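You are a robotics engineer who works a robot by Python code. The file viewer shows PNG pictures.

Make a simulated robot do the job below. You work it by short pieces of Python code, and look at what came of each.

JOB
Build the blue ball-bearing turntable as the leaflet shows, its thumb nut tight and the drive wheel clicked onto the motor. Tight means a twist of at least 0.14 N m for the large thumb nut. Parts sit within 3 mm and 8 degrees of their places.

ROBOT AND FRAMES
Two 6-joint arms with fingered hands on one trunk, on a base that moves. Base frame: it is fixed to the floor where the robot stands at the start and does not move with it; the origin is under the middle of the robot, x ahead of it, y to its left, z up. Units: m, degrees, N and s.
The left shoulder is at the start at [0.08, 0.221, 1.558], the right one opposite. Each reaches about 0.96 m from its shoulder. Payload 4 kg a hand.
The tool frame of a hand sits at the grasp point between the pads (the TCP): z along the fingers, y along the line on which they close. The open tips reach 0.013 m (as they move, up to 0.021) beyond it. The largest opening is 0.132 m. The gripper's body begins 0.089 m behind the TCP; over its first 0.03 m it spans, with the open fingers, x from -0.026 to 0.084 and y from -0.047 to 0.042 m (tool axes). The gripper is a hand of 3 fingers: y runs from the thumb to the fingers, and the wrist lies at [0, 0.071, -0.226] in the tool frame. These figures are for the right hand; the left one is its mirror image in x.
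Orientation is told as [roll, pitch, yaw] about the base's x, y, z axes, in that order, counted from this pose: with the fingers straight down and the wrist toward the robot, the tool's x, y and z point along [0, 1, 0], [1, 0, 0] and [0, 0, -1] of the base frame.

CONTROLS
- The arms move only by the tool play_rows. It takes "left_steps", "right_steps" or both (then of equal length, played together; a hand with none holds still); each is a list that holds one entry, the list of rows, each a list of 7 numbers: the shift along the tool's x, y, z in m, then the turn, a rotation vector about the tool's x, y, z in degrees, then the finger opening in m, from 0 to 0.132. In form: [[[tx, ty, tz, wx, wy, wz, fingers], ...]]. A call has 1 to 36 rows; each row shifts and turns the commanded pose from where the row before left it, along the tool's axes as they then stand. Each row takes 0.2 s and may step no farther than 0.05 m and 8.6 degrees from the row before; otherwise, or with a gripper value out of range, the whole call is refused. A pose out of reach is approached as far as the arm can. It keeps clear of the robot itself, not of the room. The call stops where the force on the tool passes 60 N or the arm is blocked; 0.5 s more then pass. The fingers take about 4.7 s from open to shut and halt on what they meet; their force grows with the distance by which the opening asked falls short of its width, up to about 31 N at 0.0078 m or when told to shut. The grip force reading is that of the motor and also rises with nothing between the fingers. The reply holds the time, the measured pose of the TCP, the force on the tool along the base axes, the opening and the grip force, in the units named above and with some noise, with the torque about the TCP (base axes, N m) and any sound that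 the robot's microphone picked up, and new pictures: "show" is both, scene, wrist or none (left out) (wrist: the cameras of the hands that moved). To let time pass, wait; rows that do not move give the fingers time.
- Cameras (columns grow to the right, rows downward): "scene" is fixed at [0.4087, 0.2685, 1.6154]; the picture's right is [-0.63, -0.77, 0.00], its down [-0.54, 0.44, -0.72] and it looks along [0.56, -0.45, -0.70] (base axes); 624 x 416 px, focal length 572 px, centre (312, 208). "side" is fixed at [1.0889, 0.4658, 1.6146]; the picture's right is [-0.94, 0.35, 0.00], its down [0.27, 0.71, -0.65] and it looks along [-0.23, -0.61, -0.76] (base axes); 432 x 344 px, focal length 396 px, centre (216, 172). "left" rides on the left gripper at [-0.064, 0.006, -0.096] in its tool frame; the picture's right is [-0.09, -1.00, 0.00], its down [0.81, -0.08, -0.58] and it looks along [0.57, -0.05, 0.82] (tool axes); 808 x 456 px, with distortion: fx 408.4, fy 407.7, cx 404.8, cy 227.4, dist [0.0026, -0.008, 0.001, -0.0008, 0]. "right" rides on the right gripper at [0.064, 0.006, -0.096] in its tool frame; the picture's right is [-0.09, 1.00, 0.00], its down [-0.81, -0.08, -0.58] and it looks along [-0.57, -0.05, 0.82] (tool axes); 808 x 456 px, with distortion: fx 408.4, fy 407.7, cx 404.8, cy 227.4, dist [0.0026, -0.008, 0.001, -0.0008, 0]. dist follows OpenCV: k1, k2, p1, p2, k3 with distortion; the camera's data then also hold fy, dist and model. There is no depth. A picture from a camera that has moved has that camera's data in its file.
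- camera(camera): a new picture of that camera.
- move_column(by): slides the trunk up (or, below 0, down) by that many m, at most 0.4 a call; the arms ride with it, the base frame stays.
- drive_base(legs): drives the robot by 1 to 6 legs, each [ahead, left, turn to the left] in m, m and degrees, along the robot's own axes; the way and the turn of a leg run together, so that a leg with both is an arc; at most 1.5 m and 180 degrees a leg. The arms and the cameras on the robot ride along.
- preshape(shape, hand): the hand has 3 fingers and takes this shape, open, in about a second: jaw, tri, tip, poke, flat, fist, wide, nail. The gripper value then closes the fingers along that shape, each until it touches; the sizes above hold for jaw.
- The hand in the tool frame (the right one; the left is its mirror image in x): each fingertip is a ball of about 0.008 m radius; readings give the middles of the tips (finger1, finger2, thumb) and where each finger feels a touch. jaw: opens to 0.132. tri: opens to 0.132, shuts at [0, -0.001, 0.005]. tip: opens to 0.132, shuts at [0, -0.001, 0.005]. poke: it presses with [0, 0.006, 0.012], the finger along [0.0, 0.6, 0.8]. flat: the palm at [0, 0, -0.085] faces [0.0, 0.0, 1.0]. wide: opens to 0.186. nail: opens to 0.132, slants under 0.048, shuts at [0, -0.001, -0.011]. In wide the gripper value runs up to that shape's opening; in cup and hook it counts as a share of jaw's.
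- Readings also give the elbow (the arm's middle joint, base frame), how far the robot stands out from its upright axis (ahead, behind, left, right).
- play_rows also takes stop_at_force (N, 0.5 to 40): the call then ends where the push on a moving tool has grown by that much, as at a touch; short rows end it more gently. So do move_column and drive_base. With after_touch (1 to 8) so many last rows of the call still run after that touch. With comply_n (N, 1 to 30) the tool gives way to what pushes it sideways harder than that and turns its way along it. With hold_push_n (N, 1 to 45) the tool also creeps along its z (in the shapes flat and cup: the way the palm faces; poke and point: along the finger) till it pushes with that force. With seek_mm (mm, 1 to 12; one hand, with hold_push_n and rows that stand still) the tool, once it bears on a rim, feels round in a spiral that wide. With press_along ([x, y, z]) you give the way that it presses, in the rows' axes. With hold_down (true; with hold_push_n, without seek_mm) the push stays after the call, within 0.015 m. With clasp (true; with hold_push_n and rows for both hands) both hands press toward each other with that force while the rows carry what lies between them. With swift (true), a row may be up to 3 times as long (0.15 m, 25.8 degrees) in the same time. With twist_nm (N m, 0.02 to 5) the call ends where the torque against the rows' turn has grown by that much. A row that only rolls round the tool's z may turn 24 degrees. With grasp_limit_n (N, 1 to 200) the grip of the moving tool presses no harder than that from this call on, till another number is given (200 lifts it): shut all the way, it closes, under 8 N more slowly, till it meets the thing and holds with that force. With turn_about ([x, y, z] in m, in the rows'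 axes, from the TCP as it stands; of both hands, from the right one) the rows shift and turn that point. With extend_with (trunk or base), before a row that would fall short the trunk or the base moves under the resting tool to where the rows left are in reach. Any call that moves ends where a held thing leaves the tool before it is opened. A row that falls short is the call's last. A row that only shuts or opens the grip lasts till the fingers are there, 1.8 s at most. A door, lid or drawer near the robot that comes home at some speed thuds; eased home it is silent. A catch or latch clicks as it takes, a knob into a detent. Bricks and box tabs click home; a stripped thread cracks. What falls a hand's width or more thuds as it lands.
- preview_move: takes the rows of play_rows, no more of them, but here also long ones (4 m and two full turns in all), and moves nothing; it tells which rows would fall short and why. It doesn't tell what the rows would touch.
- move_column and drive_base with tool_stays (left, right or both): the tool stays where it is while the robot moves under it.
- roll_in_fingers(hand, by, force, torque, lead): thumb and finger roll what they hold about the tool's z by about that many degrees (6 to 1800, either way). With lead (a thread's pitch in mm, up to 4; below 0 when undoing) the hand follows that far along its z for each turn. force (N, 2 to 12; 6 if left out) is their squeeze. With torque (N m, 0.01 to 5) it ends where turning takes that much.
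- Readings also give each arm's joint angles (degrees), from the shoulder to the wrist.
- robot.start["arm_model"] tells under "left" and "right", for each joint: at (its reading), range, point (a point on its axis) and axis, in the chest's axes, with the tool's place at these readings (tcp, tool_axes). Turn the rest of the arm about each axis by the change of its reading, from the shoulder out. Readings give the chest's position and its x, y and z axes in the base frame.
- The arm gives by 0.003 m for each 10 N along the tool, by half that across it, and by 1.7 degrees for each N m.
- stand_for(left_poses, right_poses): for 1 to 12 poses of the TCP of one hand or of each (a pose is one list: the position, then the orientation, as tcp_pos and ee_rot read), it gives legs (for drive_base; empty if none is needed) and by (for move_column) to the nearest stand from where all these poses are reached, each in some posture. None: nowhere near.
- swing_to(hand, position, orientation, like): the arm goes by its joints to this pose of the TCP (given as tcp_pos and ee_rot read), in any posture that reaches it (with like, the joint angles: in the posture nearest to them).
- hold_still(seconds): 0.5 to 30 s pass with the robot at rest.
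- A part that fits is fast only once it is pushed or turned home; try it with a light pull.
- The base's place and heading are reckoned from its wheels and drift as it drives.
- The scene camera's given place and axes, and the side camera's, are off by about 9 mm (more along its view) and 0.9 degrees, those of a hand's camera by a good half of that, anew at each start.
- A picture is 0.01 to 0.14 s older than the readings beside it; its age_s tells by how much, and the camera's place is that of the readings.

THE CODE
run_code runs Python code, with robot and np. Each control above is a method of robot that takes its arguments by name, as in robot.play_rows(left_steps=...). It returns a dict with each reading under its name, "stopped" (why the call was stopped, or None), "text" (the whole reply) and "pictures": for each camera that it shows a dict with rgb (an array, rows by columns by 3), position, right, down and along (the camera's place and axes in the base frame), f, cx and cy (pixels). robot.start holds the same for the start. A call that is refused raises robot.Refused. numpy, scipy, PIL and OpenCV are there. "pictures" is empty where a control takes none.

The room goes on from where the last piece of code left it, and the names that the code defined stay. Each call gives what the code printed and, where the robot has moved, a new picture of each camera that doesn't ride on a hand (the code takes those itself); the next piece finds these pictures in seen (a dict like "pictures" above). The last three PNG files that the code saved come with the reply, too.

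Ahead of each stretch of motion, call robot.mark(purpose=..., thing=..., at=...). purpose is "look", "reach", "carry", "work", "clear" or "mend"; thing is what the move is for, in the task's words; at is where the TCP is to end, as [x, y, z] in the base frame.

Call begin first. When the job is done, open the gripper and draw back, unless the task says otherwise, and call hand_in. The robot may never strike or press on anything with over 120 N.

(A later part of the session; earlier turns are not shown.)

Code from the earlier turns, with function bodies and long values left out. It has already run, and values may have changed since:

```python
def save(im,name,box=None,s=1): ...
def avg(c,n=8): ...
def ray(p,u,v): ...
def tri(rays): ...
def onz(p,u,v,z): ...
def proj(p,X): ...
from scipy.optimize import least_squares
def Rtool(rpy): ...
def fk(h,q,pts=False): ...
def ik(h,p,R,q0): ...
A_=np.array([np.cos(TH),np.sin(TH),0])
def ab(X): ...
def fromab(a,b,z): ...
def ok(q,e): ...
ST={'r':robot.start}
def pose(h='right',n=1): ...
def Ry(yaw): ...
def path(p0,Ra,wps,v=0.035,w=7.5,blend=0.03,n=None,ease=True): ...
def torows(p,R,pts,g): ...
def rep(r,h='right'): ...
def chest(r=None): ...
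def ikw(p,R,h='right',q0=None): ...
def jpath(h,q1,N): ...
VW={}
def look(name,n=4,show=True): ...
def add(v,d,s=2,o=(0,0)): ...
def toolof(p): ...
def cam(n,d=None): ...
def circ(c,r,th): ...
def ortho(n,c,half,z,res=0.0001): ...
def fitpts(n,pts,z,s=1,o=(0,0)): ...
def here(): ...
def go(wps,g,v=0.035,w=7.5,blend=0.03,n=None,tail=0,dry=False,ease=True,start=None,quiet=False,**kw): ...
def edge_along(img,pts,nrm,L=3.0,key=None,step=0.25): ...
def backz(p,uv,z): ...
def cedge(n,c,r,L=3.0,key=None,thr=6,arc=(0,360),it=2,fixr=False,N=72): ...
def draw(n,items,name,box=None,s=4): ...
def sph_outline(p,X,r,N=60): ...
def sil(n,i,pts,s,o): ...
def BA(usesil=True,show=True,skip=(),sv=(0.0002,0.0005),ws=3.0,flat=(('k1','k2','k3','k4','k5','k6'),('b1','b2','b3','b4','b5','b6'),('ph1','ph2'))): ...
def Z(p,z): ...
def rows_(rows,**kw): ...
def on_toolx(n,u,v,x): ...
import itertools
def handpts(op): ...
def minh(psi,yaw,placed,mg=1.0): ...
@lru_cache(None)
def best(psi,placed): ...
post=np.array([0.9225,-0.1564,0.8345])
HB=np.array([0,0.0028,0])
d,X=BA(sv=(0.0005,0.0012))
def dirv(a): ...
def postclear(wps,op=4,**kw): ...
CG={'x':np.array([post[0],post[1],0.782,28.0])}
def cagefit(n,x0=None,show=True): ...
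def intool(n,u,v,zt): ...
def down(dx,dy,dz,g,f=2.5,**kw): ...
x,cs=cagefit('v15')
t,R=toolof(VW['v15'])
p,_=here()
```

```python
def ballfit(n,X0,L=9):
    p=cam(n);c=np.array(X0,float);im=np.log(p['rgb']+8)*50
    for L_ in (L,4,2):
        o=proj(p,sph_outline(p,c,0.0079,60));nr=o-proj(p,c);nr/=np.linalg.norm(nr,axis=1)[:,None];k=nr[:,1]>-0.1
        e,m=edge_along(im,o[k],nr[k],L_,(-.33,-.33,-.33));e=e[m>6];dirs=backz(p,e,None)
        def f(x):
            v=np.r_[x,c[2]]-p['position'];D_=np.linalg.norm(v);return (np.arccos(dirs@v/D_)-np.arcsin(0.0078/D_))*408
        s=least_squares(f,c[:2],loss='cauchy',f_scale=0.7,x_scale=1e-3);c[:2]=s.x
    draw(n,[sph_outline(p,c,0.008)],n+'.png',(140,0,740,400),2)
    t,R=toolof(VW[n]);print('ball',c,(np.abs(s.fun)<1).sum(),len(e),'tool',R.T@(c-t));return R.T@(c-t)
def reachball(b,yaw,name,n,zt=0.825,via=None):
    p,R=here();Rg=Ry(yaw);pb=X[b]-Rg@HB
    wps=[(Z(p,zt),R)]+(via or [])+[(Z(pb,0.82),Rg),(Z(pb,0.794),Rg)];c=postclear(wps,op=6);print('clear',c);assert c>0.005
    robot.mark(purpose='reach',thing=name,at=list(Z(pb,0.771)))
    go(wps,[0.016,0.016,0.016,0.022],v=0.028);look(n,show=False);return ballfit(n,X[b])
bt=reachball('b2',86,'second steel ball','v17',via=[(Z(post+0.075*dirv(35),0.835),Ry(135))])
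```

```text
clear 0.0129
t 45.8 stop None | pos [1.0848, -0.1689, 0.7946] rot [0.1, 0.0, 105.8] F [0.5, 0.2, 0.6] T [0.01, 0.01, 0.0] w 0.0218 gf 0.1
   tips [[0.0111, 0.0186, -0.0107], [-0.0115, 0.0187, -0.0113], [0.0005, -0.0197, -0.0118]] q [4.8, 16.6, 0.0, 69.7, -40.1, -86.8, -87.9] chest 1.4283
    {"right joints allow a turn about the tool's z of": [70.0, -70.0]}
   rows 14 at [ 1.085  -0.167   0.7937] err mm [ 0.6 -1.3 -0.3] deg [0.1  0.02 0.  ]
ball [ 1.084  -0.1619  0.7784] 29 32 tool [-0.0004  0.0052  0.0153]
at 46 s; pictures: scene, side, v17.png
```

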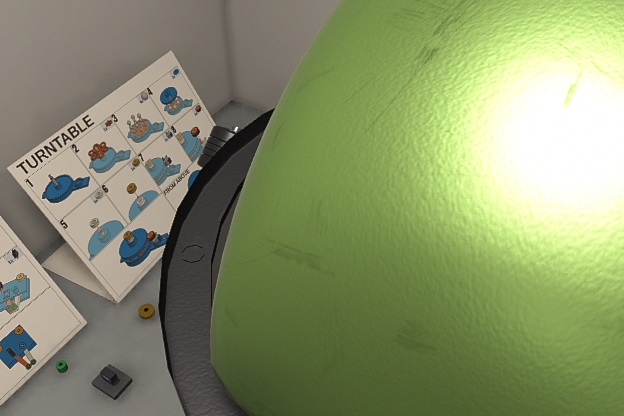

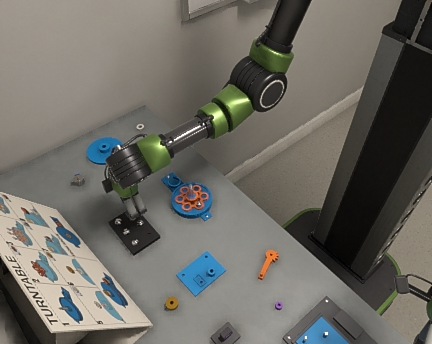

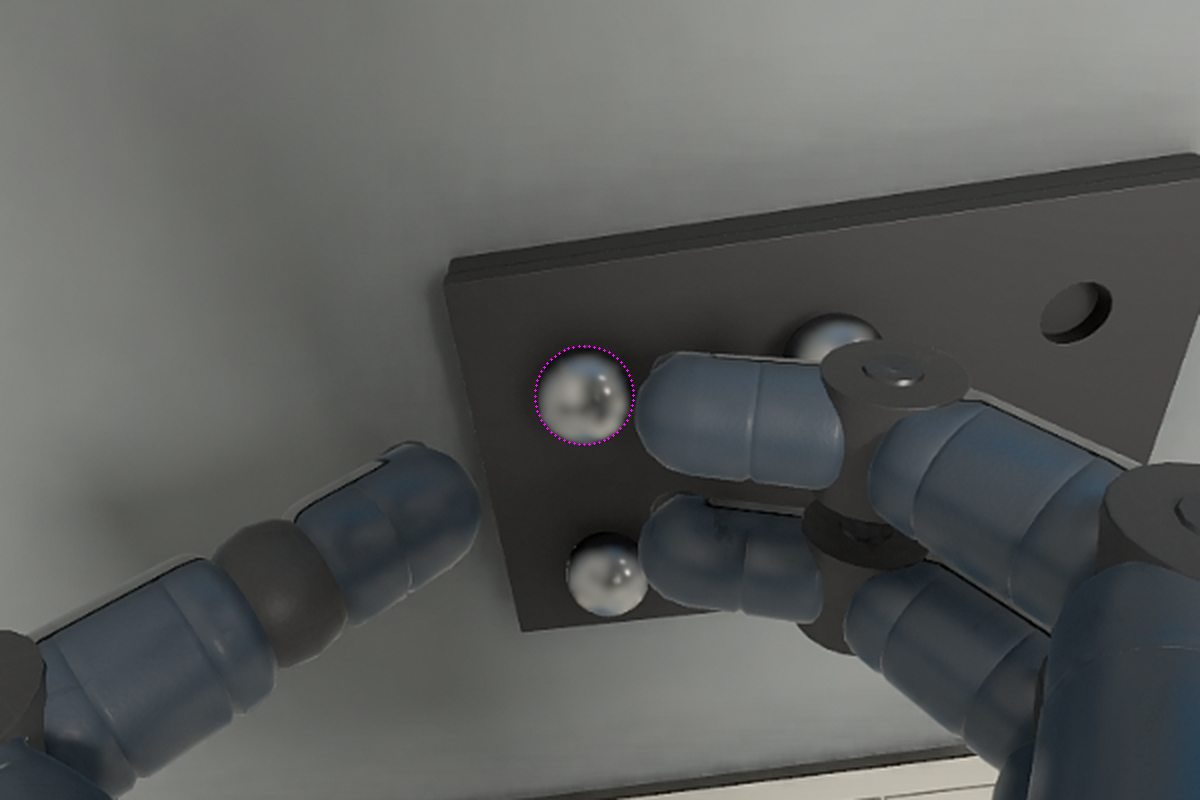

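```python
def pickball(bt,n):
    r=down(bt[0]+0.0004,bt[1]-0.0028,bt[2]+0.0072,0.022)
    look(n+'a',n=2,show=False);b2=ballfit(n+'a',toolof(VW[n+'a'])[0]*[1,1,0]+toolof(VW[n+'a'])[1]@HB+[0,0,0.7783])
    assert abs(b2[0])<0.003 and abs(b2[1]-0.0028)<0.003 and b2[2]<-0.0058
    r=rows_([[0,0,0,0,0,0,0.0]],grasp_limit_n=5);look(n,n=2)
pickball(bt,'v18')
```

```text
t 47.6 stop stopped in row 6 (right hand): the force on the tool changed by as much as was asked; the commanded pose now lies on the row's line, as far along as the tool got | pos [1.0846, -0.1647, 0.7748] rot [0.0, -0.1, 105.8] F [-0.3, -0.2, 0.6] T [0.04, 0.04, 0.03] w 0.0221 gf 0.0
   tips [[0.0111, 0.0186, -0.0107], [-0.0115, 0.0187, -0.0113], [0.0005, -0.0197, -0.0118]] q [4.4, 17.5, 0.0, 65.4, -40.2, -84.3, -85.4] chest 1.4282
    {'right_touch': [[0.0071, 0.0411, -0.0102], None, None], "right joints allow a turn about the tool's z of": [270.0, -70.0], 'stopped in row 6 (right hand)': "the force on the tool changed by as much as was asked; the commanded pose now lies on the row's line, as far along as the tool got"}
   at [ 1.0844 -0.1643  0.7747]
ball [ 1.0835 -0.1631  0.7783] 27 30 tool [ 0.0005  0.0014 -0.0036]
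Traceback (most recent call last):
  File "code41", line 7, in <module>
    pickball(bt,'v18')
    ~~~~~~~~^^^^^^^^^^
  File "code41", line 5, in pickball
    assert abs(b2[0])<0.003 and abs(b2[1]-0.0028)<0.003 and b2[2]<-0.0058
           ^^^^^^^^^^^^^^^^^^^^^^^^^^^^^^^^^^^^^^^^^^^^^^^^^^^^^^^^^^^^^^
AssertionError
at 48 s; pictures: scene, side, v18a.png
```

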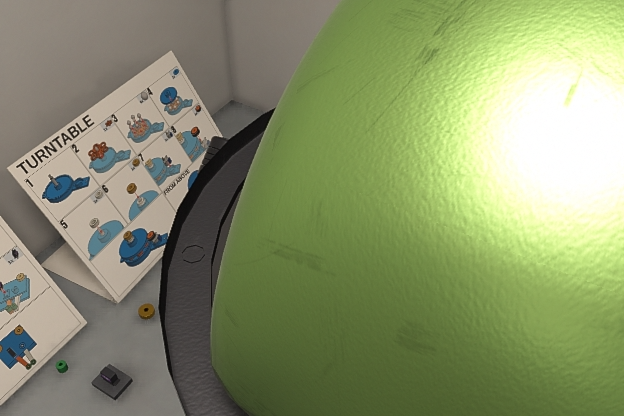

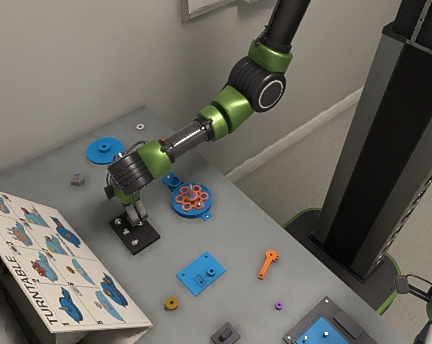

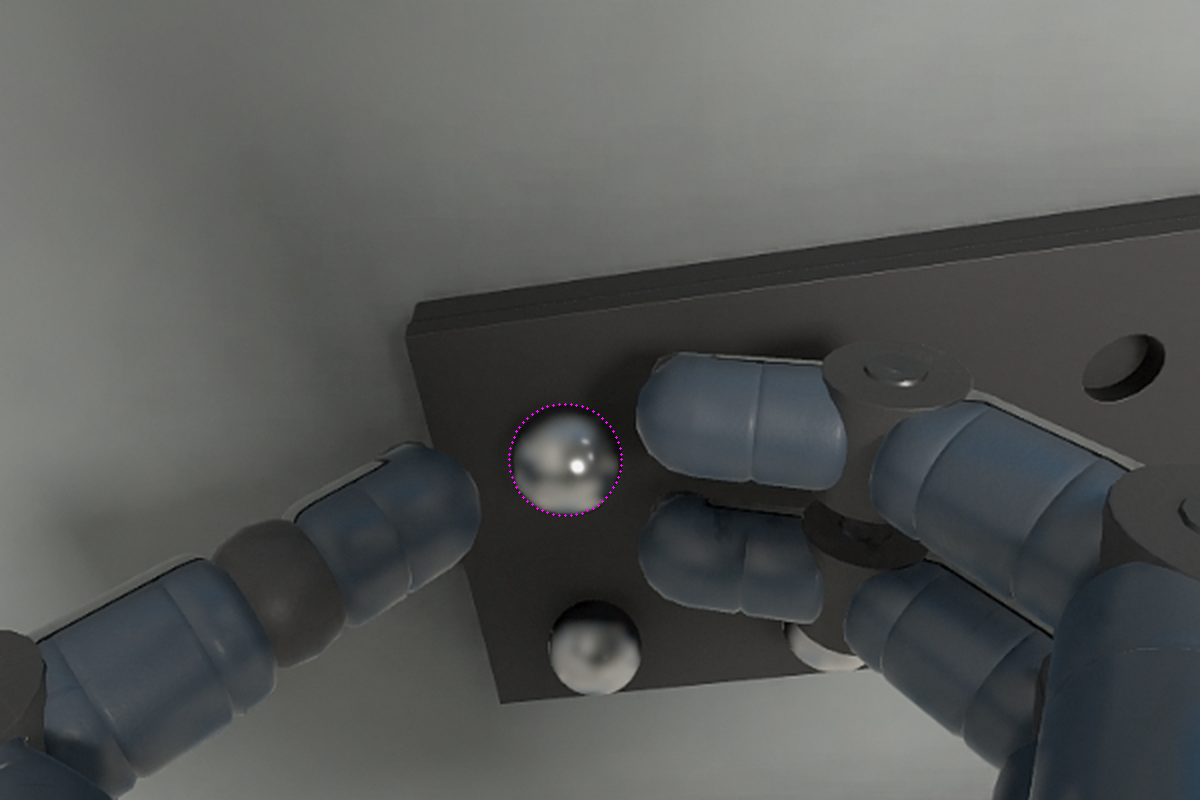

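```python
def handpts(op):
    S_=[]
    for x in (12.2,-12.2):
        y0=8+op
        for t in np.linspace(0,1,8): S_.append((x,y0+17.3*t,13.5*t,8.2))
        for t in np.linspace(0,1,8): S_.append((x,y0+17.3+14*t,13.5+30*t,15.7))
        for dx in (-4.5,0,4.5): S_.append((x+dx,y0-5.3,-8.0,0.6))
    y0=-15.5-op
    for t in np.linspace(0,1,8): S_.append((0,y0-15.4*t,1+14*t,9.3))
    for t in np.linspace(0,1,8): S_.append((0,y0-15.4-19*t,15+29*t,16))
    for dx in (-4.5,0,4.5): S_.append((dx,y0+2,-9.0,0.6))
    return np.array(S_)
HP=np.vstack([handpts(0),handpts(2),handpts(4)]);best.cache_clear()
res=[]
for o in itertools.permutations([28,148,208,268,328]):
    o=(88,)+o;b=[best(o[i],tuple(sorted(o[:i]))) for i in range(6)];res.append((sum(x[0]**2 for x in b),o,[(round(x[0],1),x[1]) for x in b]))
res.sort(key=lambda x:x[0])
for x in res[:8]: print(x[1],[(float(a),b) for a,b in x[2]])
t,R=toolof(VW['v18a']);print(R.T@(X['b4']-t))
r=rows_([[0.0005,-0.002,0,0,0,-3.5,0.012],[0,0,0.0002,0,0,0,0.012],[0,0,0.0004,0,0,0,0.012],[0,0,0.001,0,0,0,0.012],[0,0,0.001,0,0,0,0.012],[0,0,0.001,0,0,0,0.012]],stop_at_force=2.5)
look('v18b',n=2,show=False);ballfit('v18b',X['b2'],L=4)
```

```text
(88, 28, 148, 208, 268, 328) [(13.7, 150), (14.0, 85), (13.7, 90), (13.7, 150), (20.8, 160), (20.8, 75)]
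(88, 148, 28, 208, 268, 328) [(13.7, 150), (13.7, 90), (14.0, 85), (13.7, 150), (20.8, 160), (20.8, 75)]
(88, 148, 208, 28, 268, 328) [(13.7, 150), (13.7, 90), (13.7, 150), (14.0, 85), (20.8, 160), (20.8, 75)]
(88, 28, 148, 208, 328, 268) [(13.7, 150), (14.0, 85), (13.7, 90), (13.7, 150), (20.8, 75), (20.8, 160)]
(88, 28, 148, 328, 208, 268) [(13.7, 150), (14.0, 85), (13.7, 90), (20.8, 75), (13.7, 150), (20.8, 160)]
(88, 28, 328, 148, 208, 268) [(13.7, 150), (14.0, 85), (20.8, 75), (13.7, 90), (13.7, 150), (20.8, 160)]
(88, 148, 28, 208, 328, 268) [(13.7, 150), (13.7, 90), (14.0, 85), (13.7, 150), (20.8, 75), (20.8, 160)]
(88, 148, 28, 328, 208, 268) [(13.7, 150), (13.7, 90), (14.0, 85), (20.8, 75), (13.7, 150), (20.8, 160)]
[ 0.0028  0.0412 -0.0036]
t 49.8 stop None | pos [1.0829, -0.1679, 0.7705] rot [0.0, -0.1, 109.1] F [0.9, 0.2, 0.9] T [0.02, 0.04, 0.02] w 0.0117 gf 0.0
   tips [[0.012, 0.0149, -0.0105], [-0.0121, 0.0138, -0.0114], [0.0, -0.0157, -0.0122]] q [4.6, 16.7, 0.0, 65.8, -40.3, -81.9, -87.9] chest 1.4283
    {'right_touch': [None, [-0.0058, 0.039, -0.0105], None], "right joints allow a turn about the tool's z of": [270.0, -70.0]}
   at [ 1.084  -0.1651  0.7711]
ball [ 1.0837 -0.1622  0.7784] 27 29 tool [-0.0008  0.0028 -0.0073]
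at 50 s; pictures: scene, side, v18b.png
```

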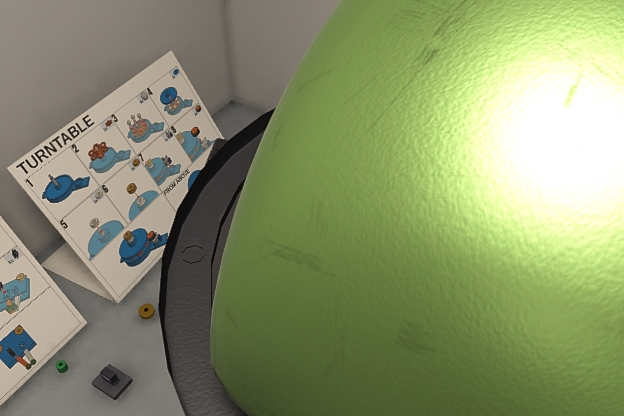

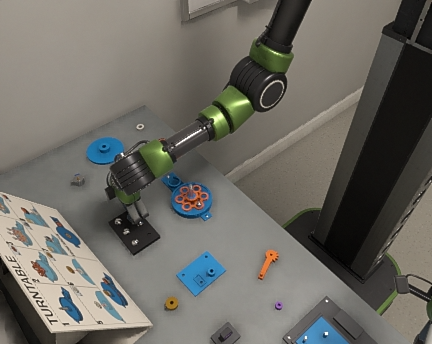

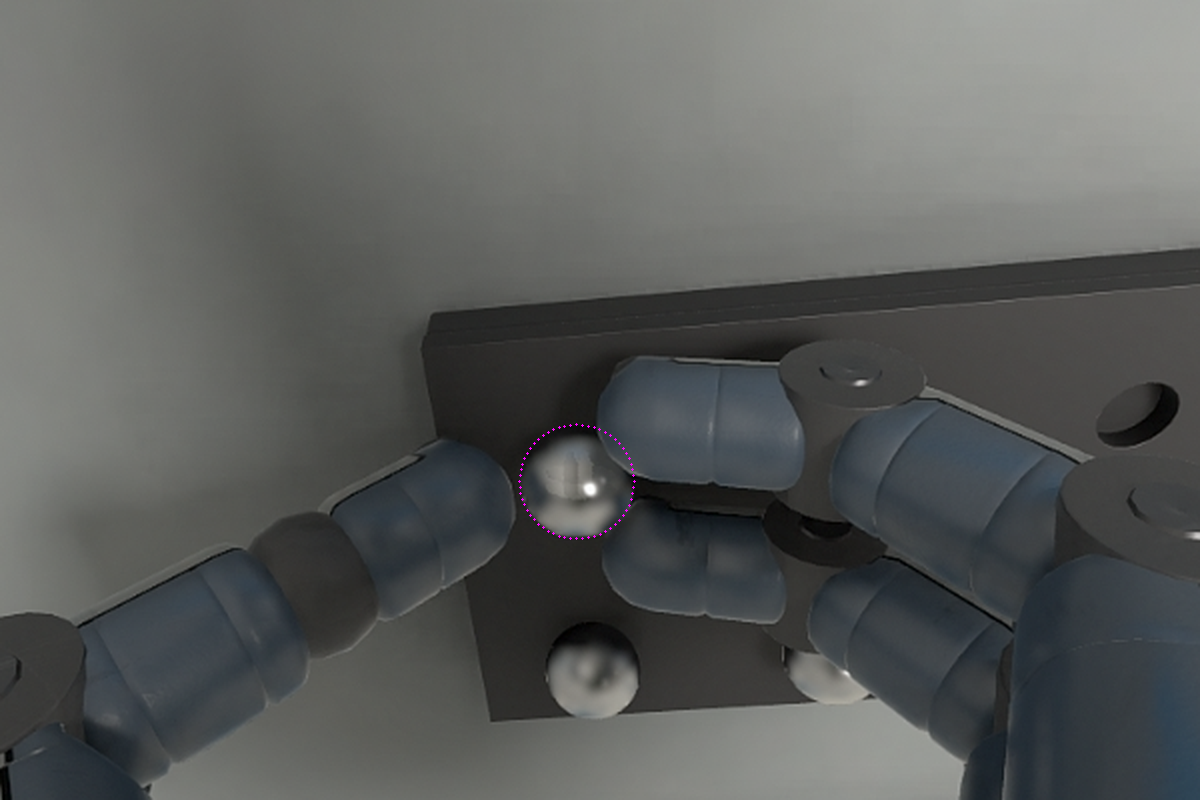

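```python
def held(r):
    t=r.get('right_touch') or [None]*3
    return all(x is not None for x in t) and 0.003<r['right_gripper_width']<0.011
def carryball(k,yaw,name,n,zt=0.825,via=None):
    p,R=here();Rg=Ry(yaw);x=CG['x'];pp=x[:3]+0.032*dirv(x[3]+60*k)-Rg@HB
    wps=[(Z(p,0.815),R)]+(via or [])+[(Z(pp,zt),Rg),(Z(pp,0.806),Rg)];c=postclear(wps,op=1,blend=0.02);print('clear',c);assert c>0.004
    robot.mark(purpose='carry',thing=name,at=list(Z(pp,0.78)))
    r=go(wps,0.0,v=0.028,blend=0.02);look(n,show=False);x,cs=cagefit(n);CG['x']=x;t,R=toolof(VW[n]);d=R.T@(cs[k]-t);print('pocket in tool',d);return d
r=rows_([[0,0,0,0,0,0,0.0]],grasp_limit_n=5);assert held(r)
pt=carryball(2,89,'second steel ball','v19',zt=0.85,via=[(Z(post+0.05*A_,0.855),Ry(92))])
```

```text
t 50.9 stop None | pos [1.0825, -0.1678, 0.7703] rot [0.0, -0.1, 109.2] F [1.1, -1.1, 0.3] T [0.01, 0.03, -0.05] w 0.0059 gf 3.9
   tips [[0.0128, 0.0089, -0.0116], [-0.0124, 0.0118, -0.0104], [0.0003, -0.0104, -0.0113]] q [4.6, 16.7, 0.0, 65.9, -40.3, -81.9, -87.9] chest 1.4283
    {'left_mean force': [0.0, -0.07, -0.03], 'right_mean force': [0.74, -0.29, 1.12], 'right_touch': [[0.0059, 0.007, -0.0093], [-0.0075, 0.0078, -0.0069], [0.0001, -0.0038, -0.0103]], "right joints allow a turn about the tool's z of": [270.0, -70.0]}
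   at [ 1.0836 -0.1649  0.771 ]
clear 0.0094
t 54.3 stop None | pos [0.8897, -0.1559, 0.8052] rot [0.0, 0.1, 108.7] F [0.7, -0.6, -0.6] T [-0.03, 0.06, 0.01] w 0.0051 gf 4.2
   tips [[0.0128, 0.0089, -0.0116], [-0.0124, 0.0118, -0.0104], [0.0003, -0.0104, -0.0113]] q [-7.6, -11.9, 0.0, 104.4, -40.0, -97.6, -84.7] chest 1.4268
    {'right_touch': [[0.0061, 0.0074, -0.0098], [-0.0064, 0.0085, -0.0062], [-0.0001, -0.0038, -0.0096]], "right joints allow a turn about the tool's z of": [30.0, -80.0]}
   rows 12 at [ 0.89   -0.1536  0.8048] err mm [-1.  -2.5 -1.2] deg [-0.06  0.    0.01]
cage [ 0.9221 -0.1547  0.7792 28.4816] edge bias 8e-05 77 / 87
pocket in tool [-0.0024  0.005   0.0256]
at 54 s; pictures: scene, side, v19.png
```

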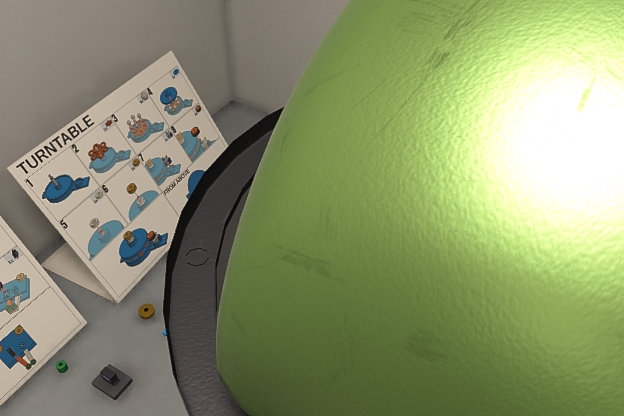

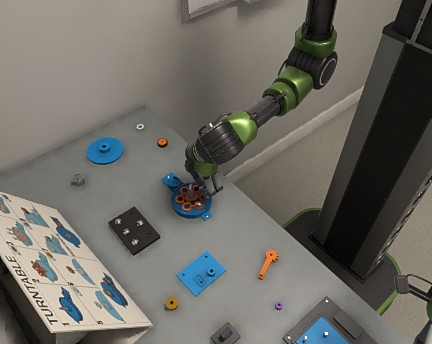

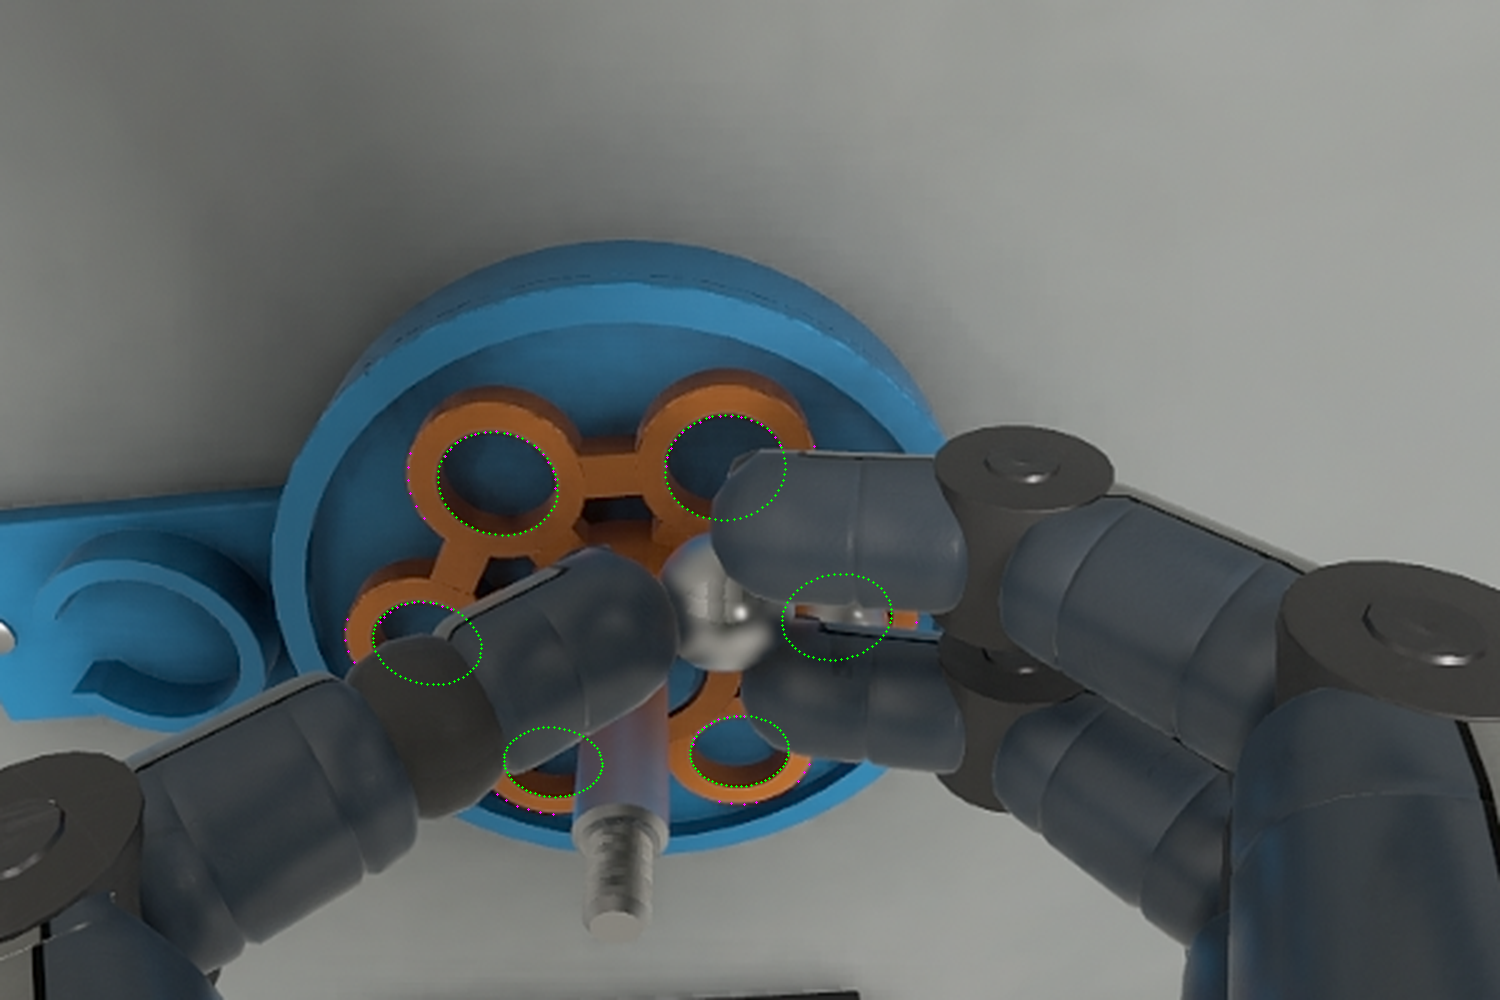

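```python
def setball(pt,k,name,n,h=0.001,hb=(-0.0007,0.003),op=0.014):
    r=down(pt[0]-hb[0],pt[1]-hb[1],pt[2]-h,0.0)
    look(n+'a',n=2,show=False);x,cs=cagefit(n+'a',show=False);t,R=toolof(VW[n+'a']);d=R.T@(cs[k]-t);print('pocket in tool',d)
    if np.hypot(d[0]-hb[0],d[1]-hb[1])>0.002 or d[2]>h+0.004: cagefit(n+'a');print('NOT RELEASED');return d
    robot.mark(purpose='clear',thing=name,at=list(Z(t,0.83)))
    r=rows_([[0,0,0,0,0,0,op]]);look(n,n=2)
setball(pt,2,'second steel ball','v20',hb=(-0.0007,0.0033))
```

```text
t 56.0 stop None | pos [0.8909, -0.1515, 0.7797] rot [0.0, 0.1, 108.7] F [-0.4, -0.6, -0.4] T [0.03, -0.04, 0.0] w 0.0054 gf 4.5
   tips [[0.0128, 0.0089, -0.0116], [-0.0124, 0.0118, -0.0104], [0.0003, -0.0104, -0.0113]] q [-7.9, -11.0, 0.0, 99.5, -39.7, -94.8, -81.8] chest 1.4268
    {'right_touch': [[0.0064, 0.0066, -0.0088], [-0.0074, 0.0071, -0.0068], [0.0006, -0.0049, -0.0104]], "right joints allow a turn about the tool's z of": [30.0, -80.0]}
   at [ 0.8934 -0.1522  0.7808]
cage [ 0.9227 -0.1566  0.7803 28.5562] edge bias 0.0001 63 / 79
pocket in tool [0.0012 0.0027 0.0005]
t 57.0 stop None | pos [0.8909, -0.1515, 0.7798] rot [0.0, 0.1, 108.7] F [0.1, 0.7, 1.0] T [-0.01, -0.02, -0.02] w 0.0133 gf 0.1
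   tips [[0.012, 0.0139, -0.0103], [-0.0114, 0.015, -0.011], [-0.0003, -0.0158, -0.0114]] q [-7.9, -11.0, 0.0, 99.5, -39.7, -94.8, -81.8] chest 1.4268
    {'left_mean force': [-0.07, 0.18, -0.04], 'right_mean force': [0.12, 0.04, -0.06], "right joints allow a turn about the tool's z of": [30.0, -80.0]}
   at [ 0.8933 -0.1522  0.781 ]
at 57 s; pictures: scene, side, v20.png
```

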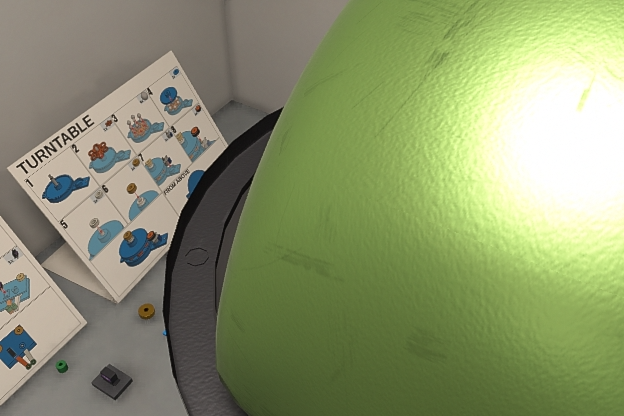

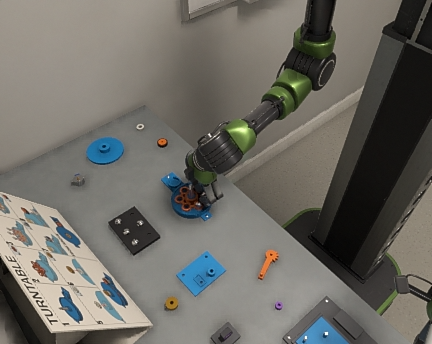

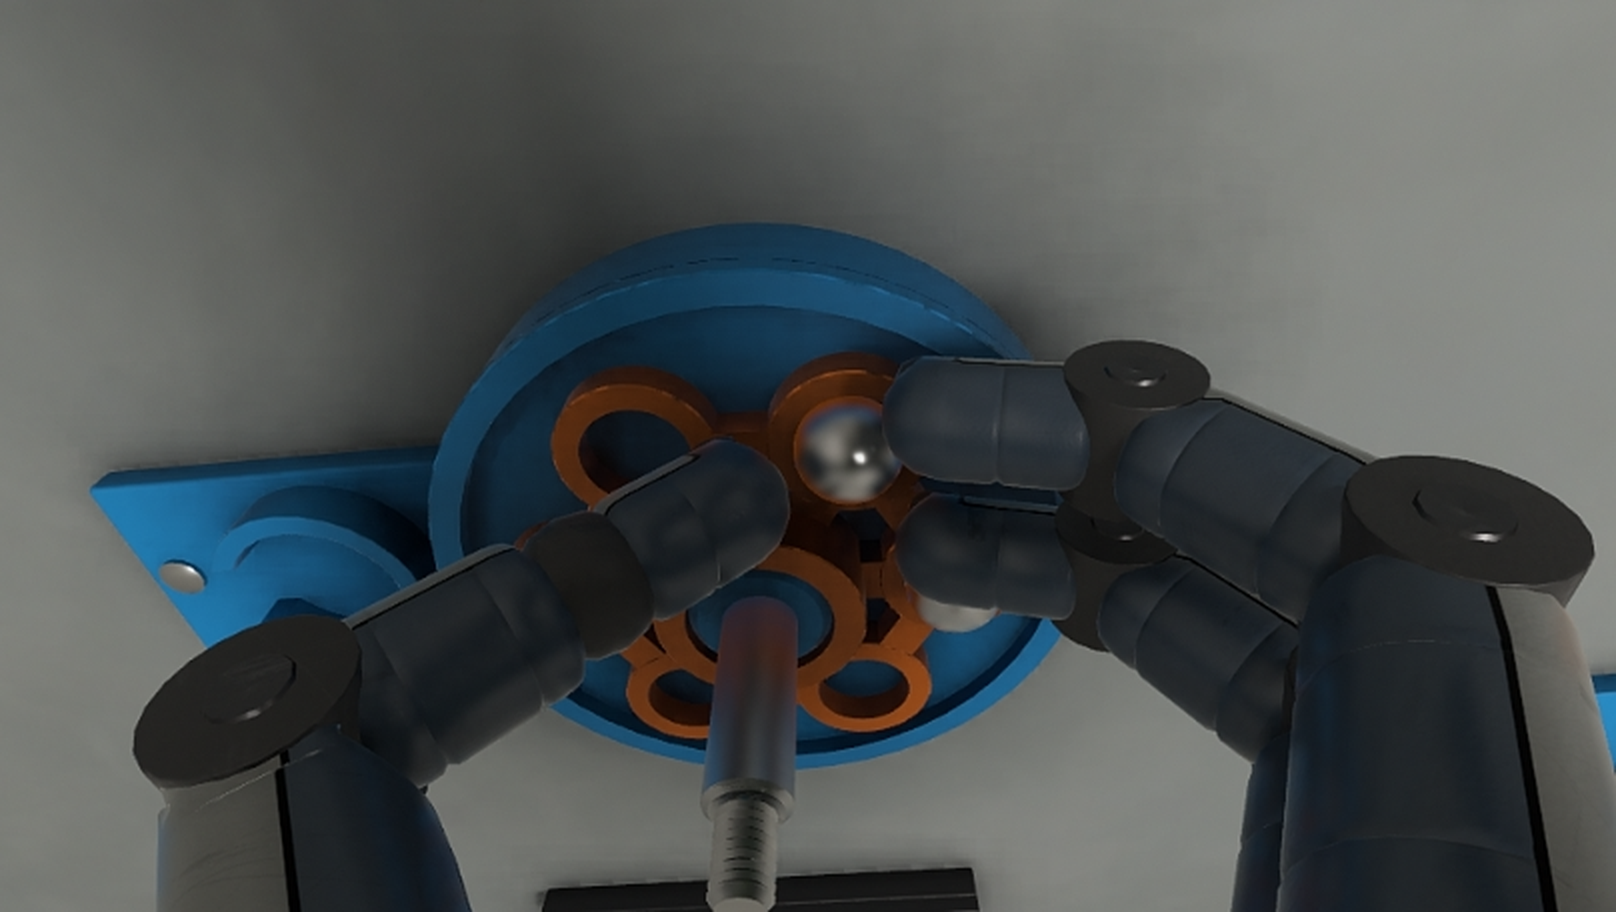

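```python
bt=reachball('b4',86,'third steel ball','v21',zt=0.862,via=[(Z(post+0.05*A_,0.855),Ry(89))])
```

```text
clear 0.0115
t 59.9 stop None | pos [1.0703, -0.128, 0.794] rot [0.0, -0.2, 105.8] F [0.9, 0.1, 0.1] T [-0.02, 0.0, 0.0] w 0.0216 gf 0.0
   tips [[0.0122, 0.0194, -0.0116], [-0.0115, 0.0198, -0.0114], [-0.0003, -0.02, -0.0113]] q [-0.4, 16.5, 0.0, 70.0, -39.7, -90.3, -84.1] chest 1.4292
    {"right joints allow a turn about the tool's z of": [60.0, -80.0]}
   rows 12 at [ 1.0703 -0.1271  0.7936] err mm [-1.   1.  -0.4] deg [ 0.16  0.12 -0.1 ]
ball [ 1.07   -0.1257  0.7783] 25 31 tool [-0.0001  0.0013  0.0153]
at 60 s; pictures: scene, side, v21.png
```

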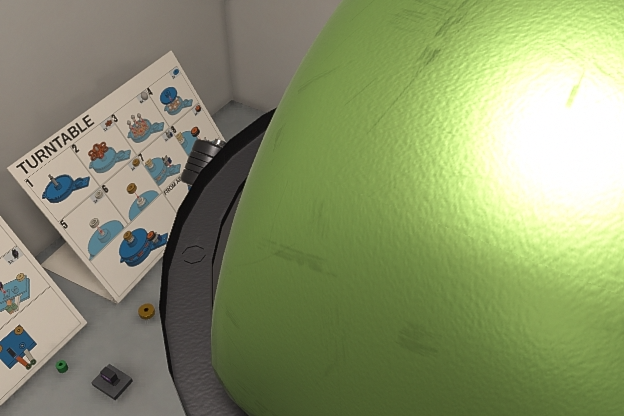

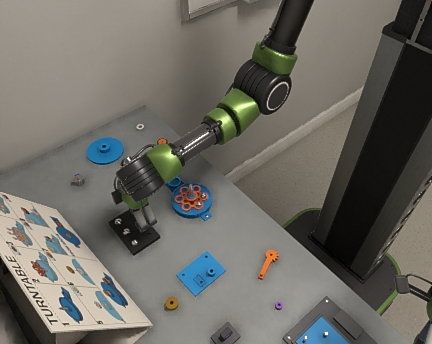

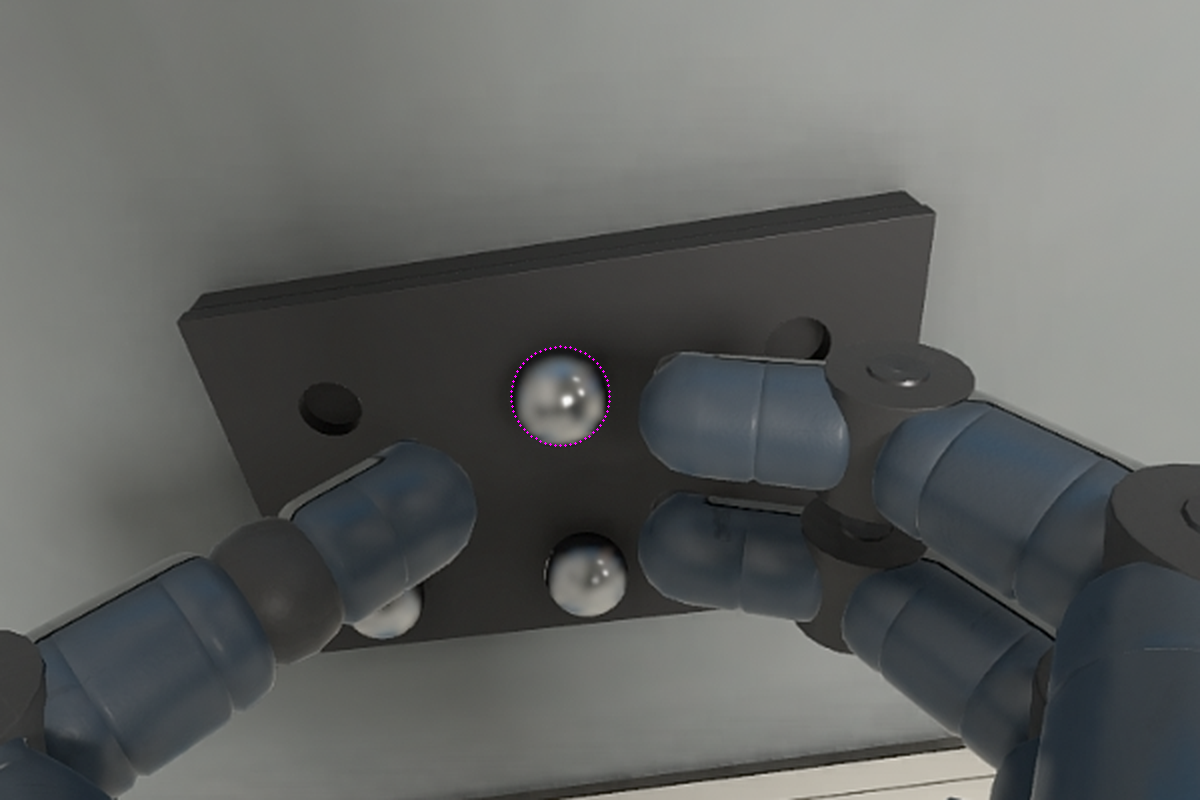

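```python
pickball(bt,'v22');assert held(ST['r'])
pt=carryball(0,87,'third steel ball','v23')
```

```text
t 61.6 stop None | pos [1.0707, -0.1279, 0.7717] rot [0.0, -0.2, 105.9] F [-0.1, 0.0, 0.2] T [-0.02, -0.01, 0.06] w 0.0216 gf 0.0
   tips [[0.0122, 0.0194, -0.0116], [-0.0115, 0.0198, -0.0114], [-0.0003, -0.02, -0.0113]] q [-0.3, 17.3, 0.0, 65.0, -39.7, -86.9, -81.5] chest 1.4292
    {"right joints allow a turn about the tool's z of": [260.0, -80.0]}
   at [ 1.0702 -0.1263  0.7709]
ball [ 1.0697 -0.1247  0.7783] 22 28 tool [ 0.0001  0.0017 -0.0074]
t 63.1 stop None | pos [1.0707, -0.1282, 0.772] rot [-0.1, -0.2, 105.9] F [-0.7, -0.6, 1.0] T [0.03, -0.01, -0.01] w 0.0052 gf 3.9
   tips [[0.0119, 0.0114, -0.0107], [-0.0121, 0.0109, -0.0103], [-0.0002, -0.0118, -0.0114]] q [-0.3, 17.3, 0.0, 65.0, -39.7, -86.9, -81.5] chest 1.4292
    {'left_mean force': [0.07, 0.13, -0.03], 'right_mean force': [0.3, -0.56, 0.37], 'right_touch': [[0.0061, 0.0067, -0.0079], [-0.0069, 0.0074, -0.0066], [-0.0003, -0.0049, -0.0092]], "right joints allow a turn about the tool's z of": [260.0, -80.0]}
   at [ 1.0703 -0.1266  0.7711]
clear 0.0085
t 65.4 stop None | pos [0.9438, -0.1363, 0.8068] rot [0.0, 0.3, 107.1] F [0.2, 0.6, -0.2] T [-0.01, 0.02, 0.01] w 0.0051 gf 5.3
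   tips [[0.0118, 0.0104, -0.0114], [-0.0121, 0.0109, -0.0103], [0.0003, -0.0103, -0.0118]] q [-6.3, -3.0, 0.0, 96.2, -40.1, -98.5, -84.8] chest 1.4292
    {'right_touch': [[0.0061, 0.0057, -0.0067], [-0.0068, 0.006, -0.0065], [0.0004, -0.0051, -0.0104]], "right joints allow a turn about the tool's z of": [30.0, -80.0]}
   rows 9 at [ 0.9441 -0.1347  0.8082] err mm [-0.1 -1.2  2.2] deg [-0.18 -0.01  0.27]
cage [ 0.923  -0.1553  0.7794 28.0064] edge bias 0.00017 110 / 117
pocket in tool [-0.0014  0.0028  0.0288]
at 65 s; pictures: scene, side, v22a.png, v22.png, v23.png
```

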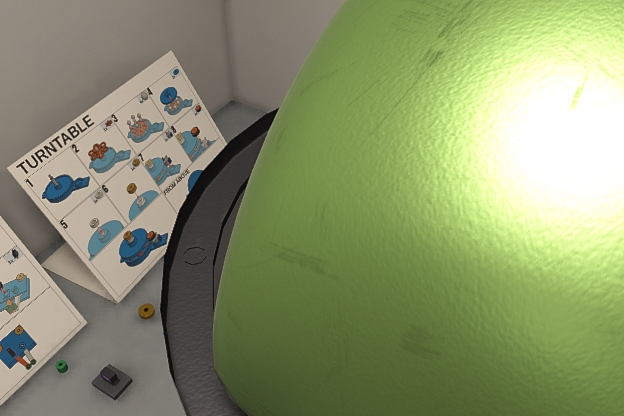

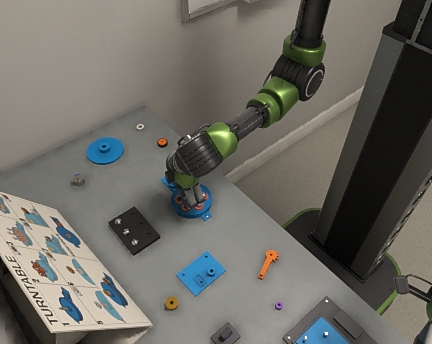

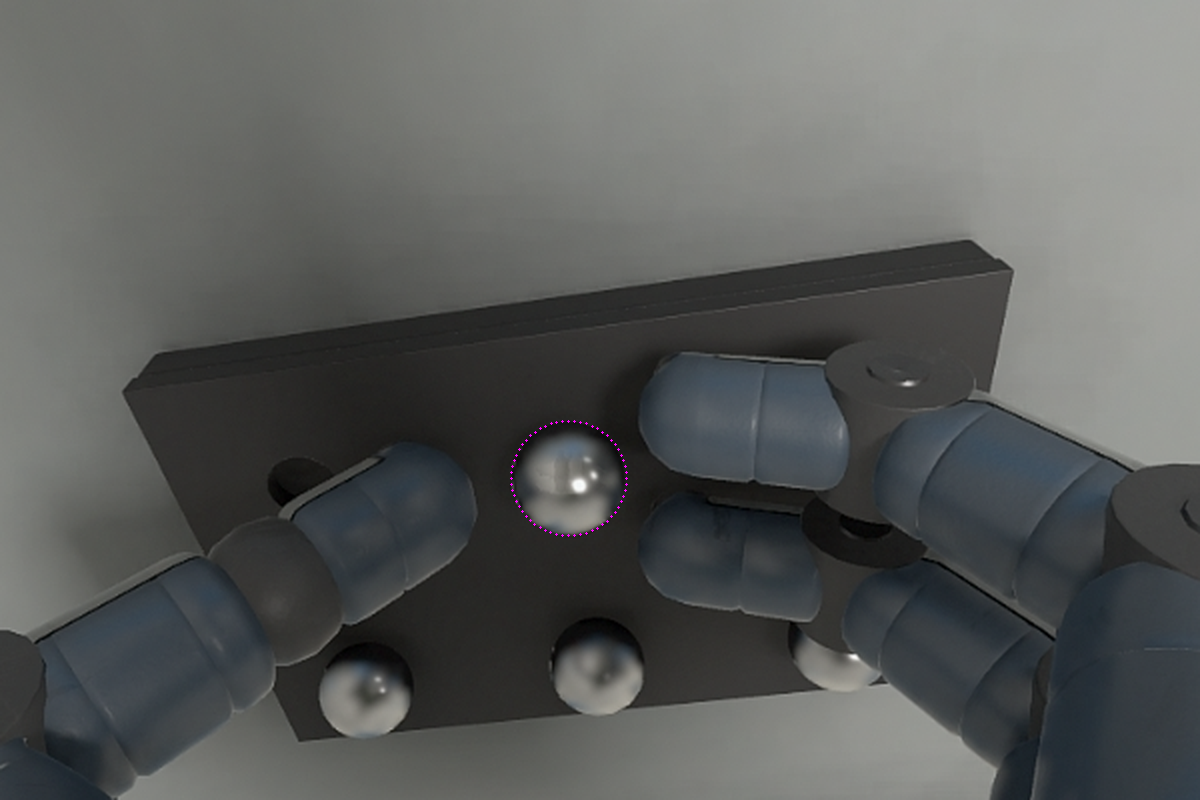

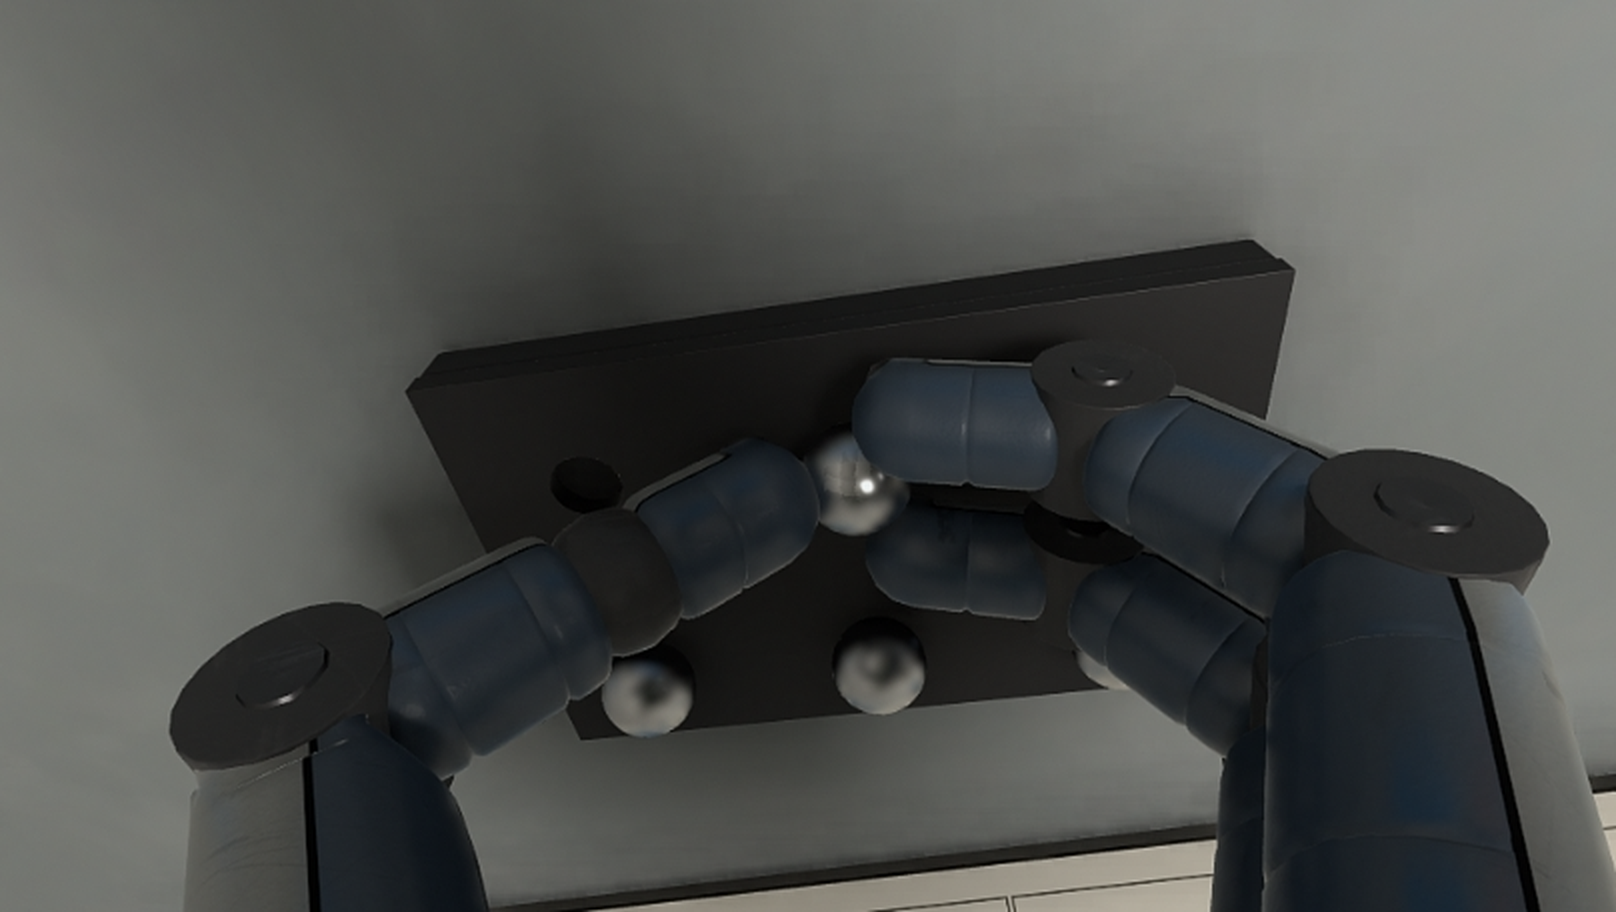

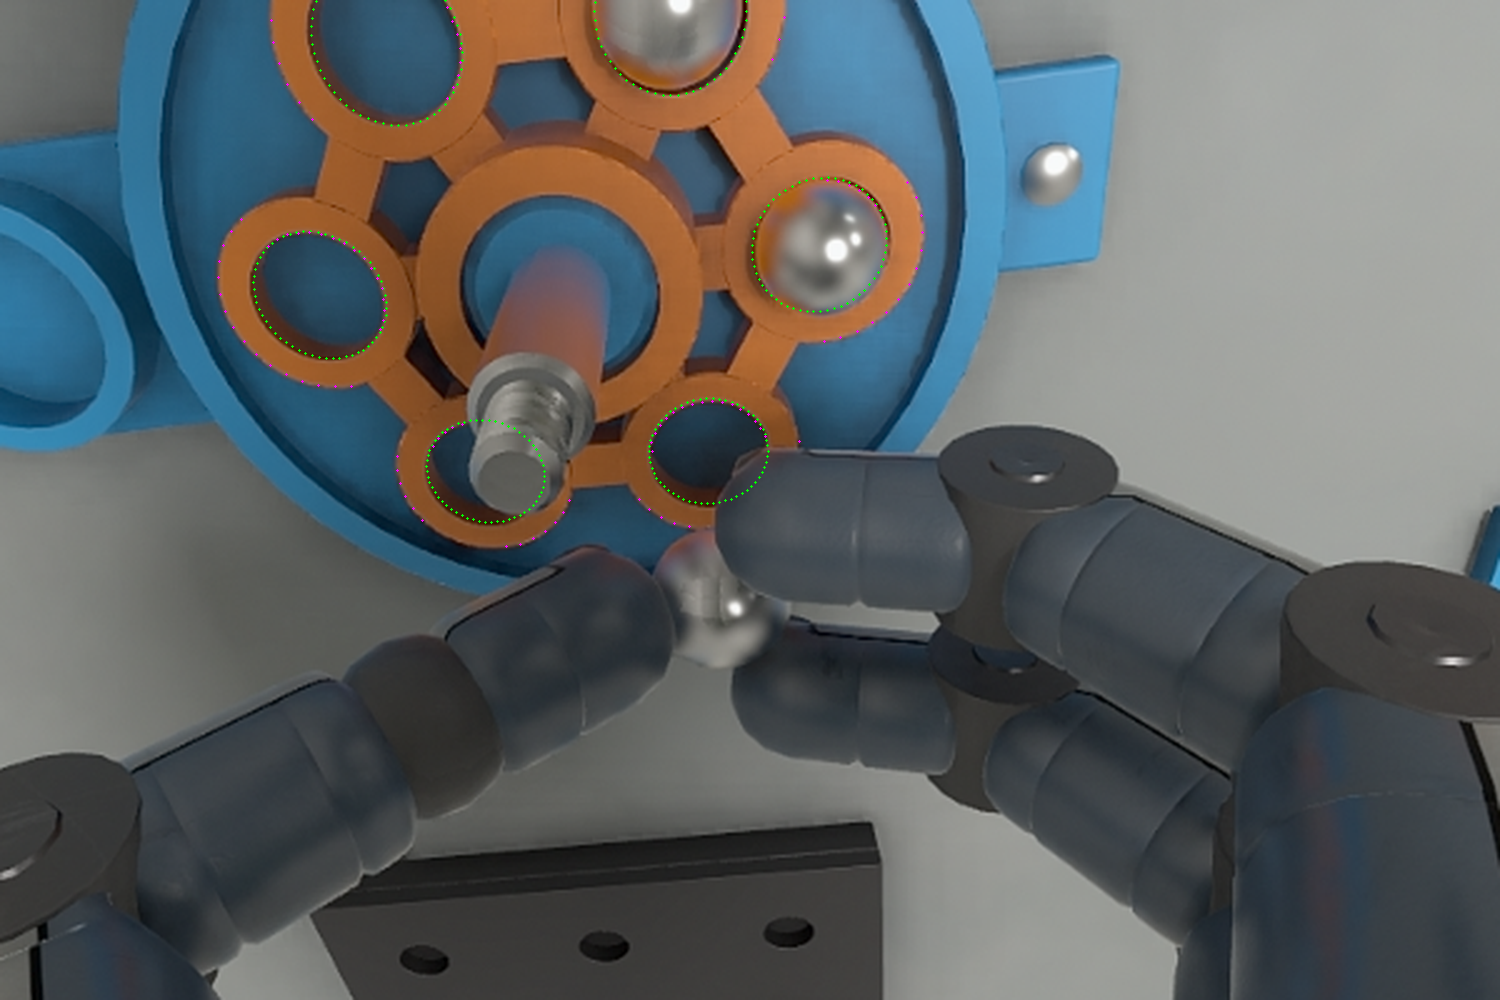

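```python
setball(pt,0,'third steel ball','v24',hb=(-0.0006,0.0028))
```

```text
t 67.2 stop None | pos [0.9448, -0.1359, 0.7784] rot [0.1, 0.3, 107.1] F [-0.2, 0.4, -0.4] T [0.02, -0.01, 0.01] w 0.0052 gf 4.8
   tips [[0.0118, 0.0104, -0.0114], [-0.0116, 0.0105, -0.0107], [0.0007, -0.0112, -0.012]] q [-6.2, -2.4, 0.0, 90.9, -39.7, -94.8, -81.9] chest 1.4292
    {'right_touch': [[0.0062, 0.0059, -0.0075], [-0.0072, 0.0062, -0.006], [0.0001, -0.005, -0.0097]], "right joints allow a turn about the tool's z of": [40.0, -80.0]}
   at [ 0.9464 -0.1345  0.7805]
cage [ 0.9242 -0.1548  0.7801 27.8996] edge bias 0.00016 84 / 84
pocket in tool [-0.0003  0.0033  0.0004]
t 68.2 stop None | pos [0.9447, -0.1359, 0.7785] rot [0.0, 0.3, 107.1] F [-0.7, -0.8, -0.2] T [-0.01, 0.01, 0.04] w 0.0129 gf 0.1
   tips [[0.0115, 0.0149, -0.011], [-0.0116, 0.0148, -0.0101], [0.0002, -0.0155, -0.0114]] q [-6.2, -2.4, 0.0, 90.9, -39.7, -94.8, -81.9] chest 1.4292
    {'left_mean force': [0.14, -0.23, -0.08], 'right_mean force': [0.06, -0.27, -0.46], "right joints allow a turn about the tool's z of": [40.0, -80.0]}
   at [ 0.9463 -0.1345  0.7806]
at 68 s; pictures: scene, side, v24.png
```

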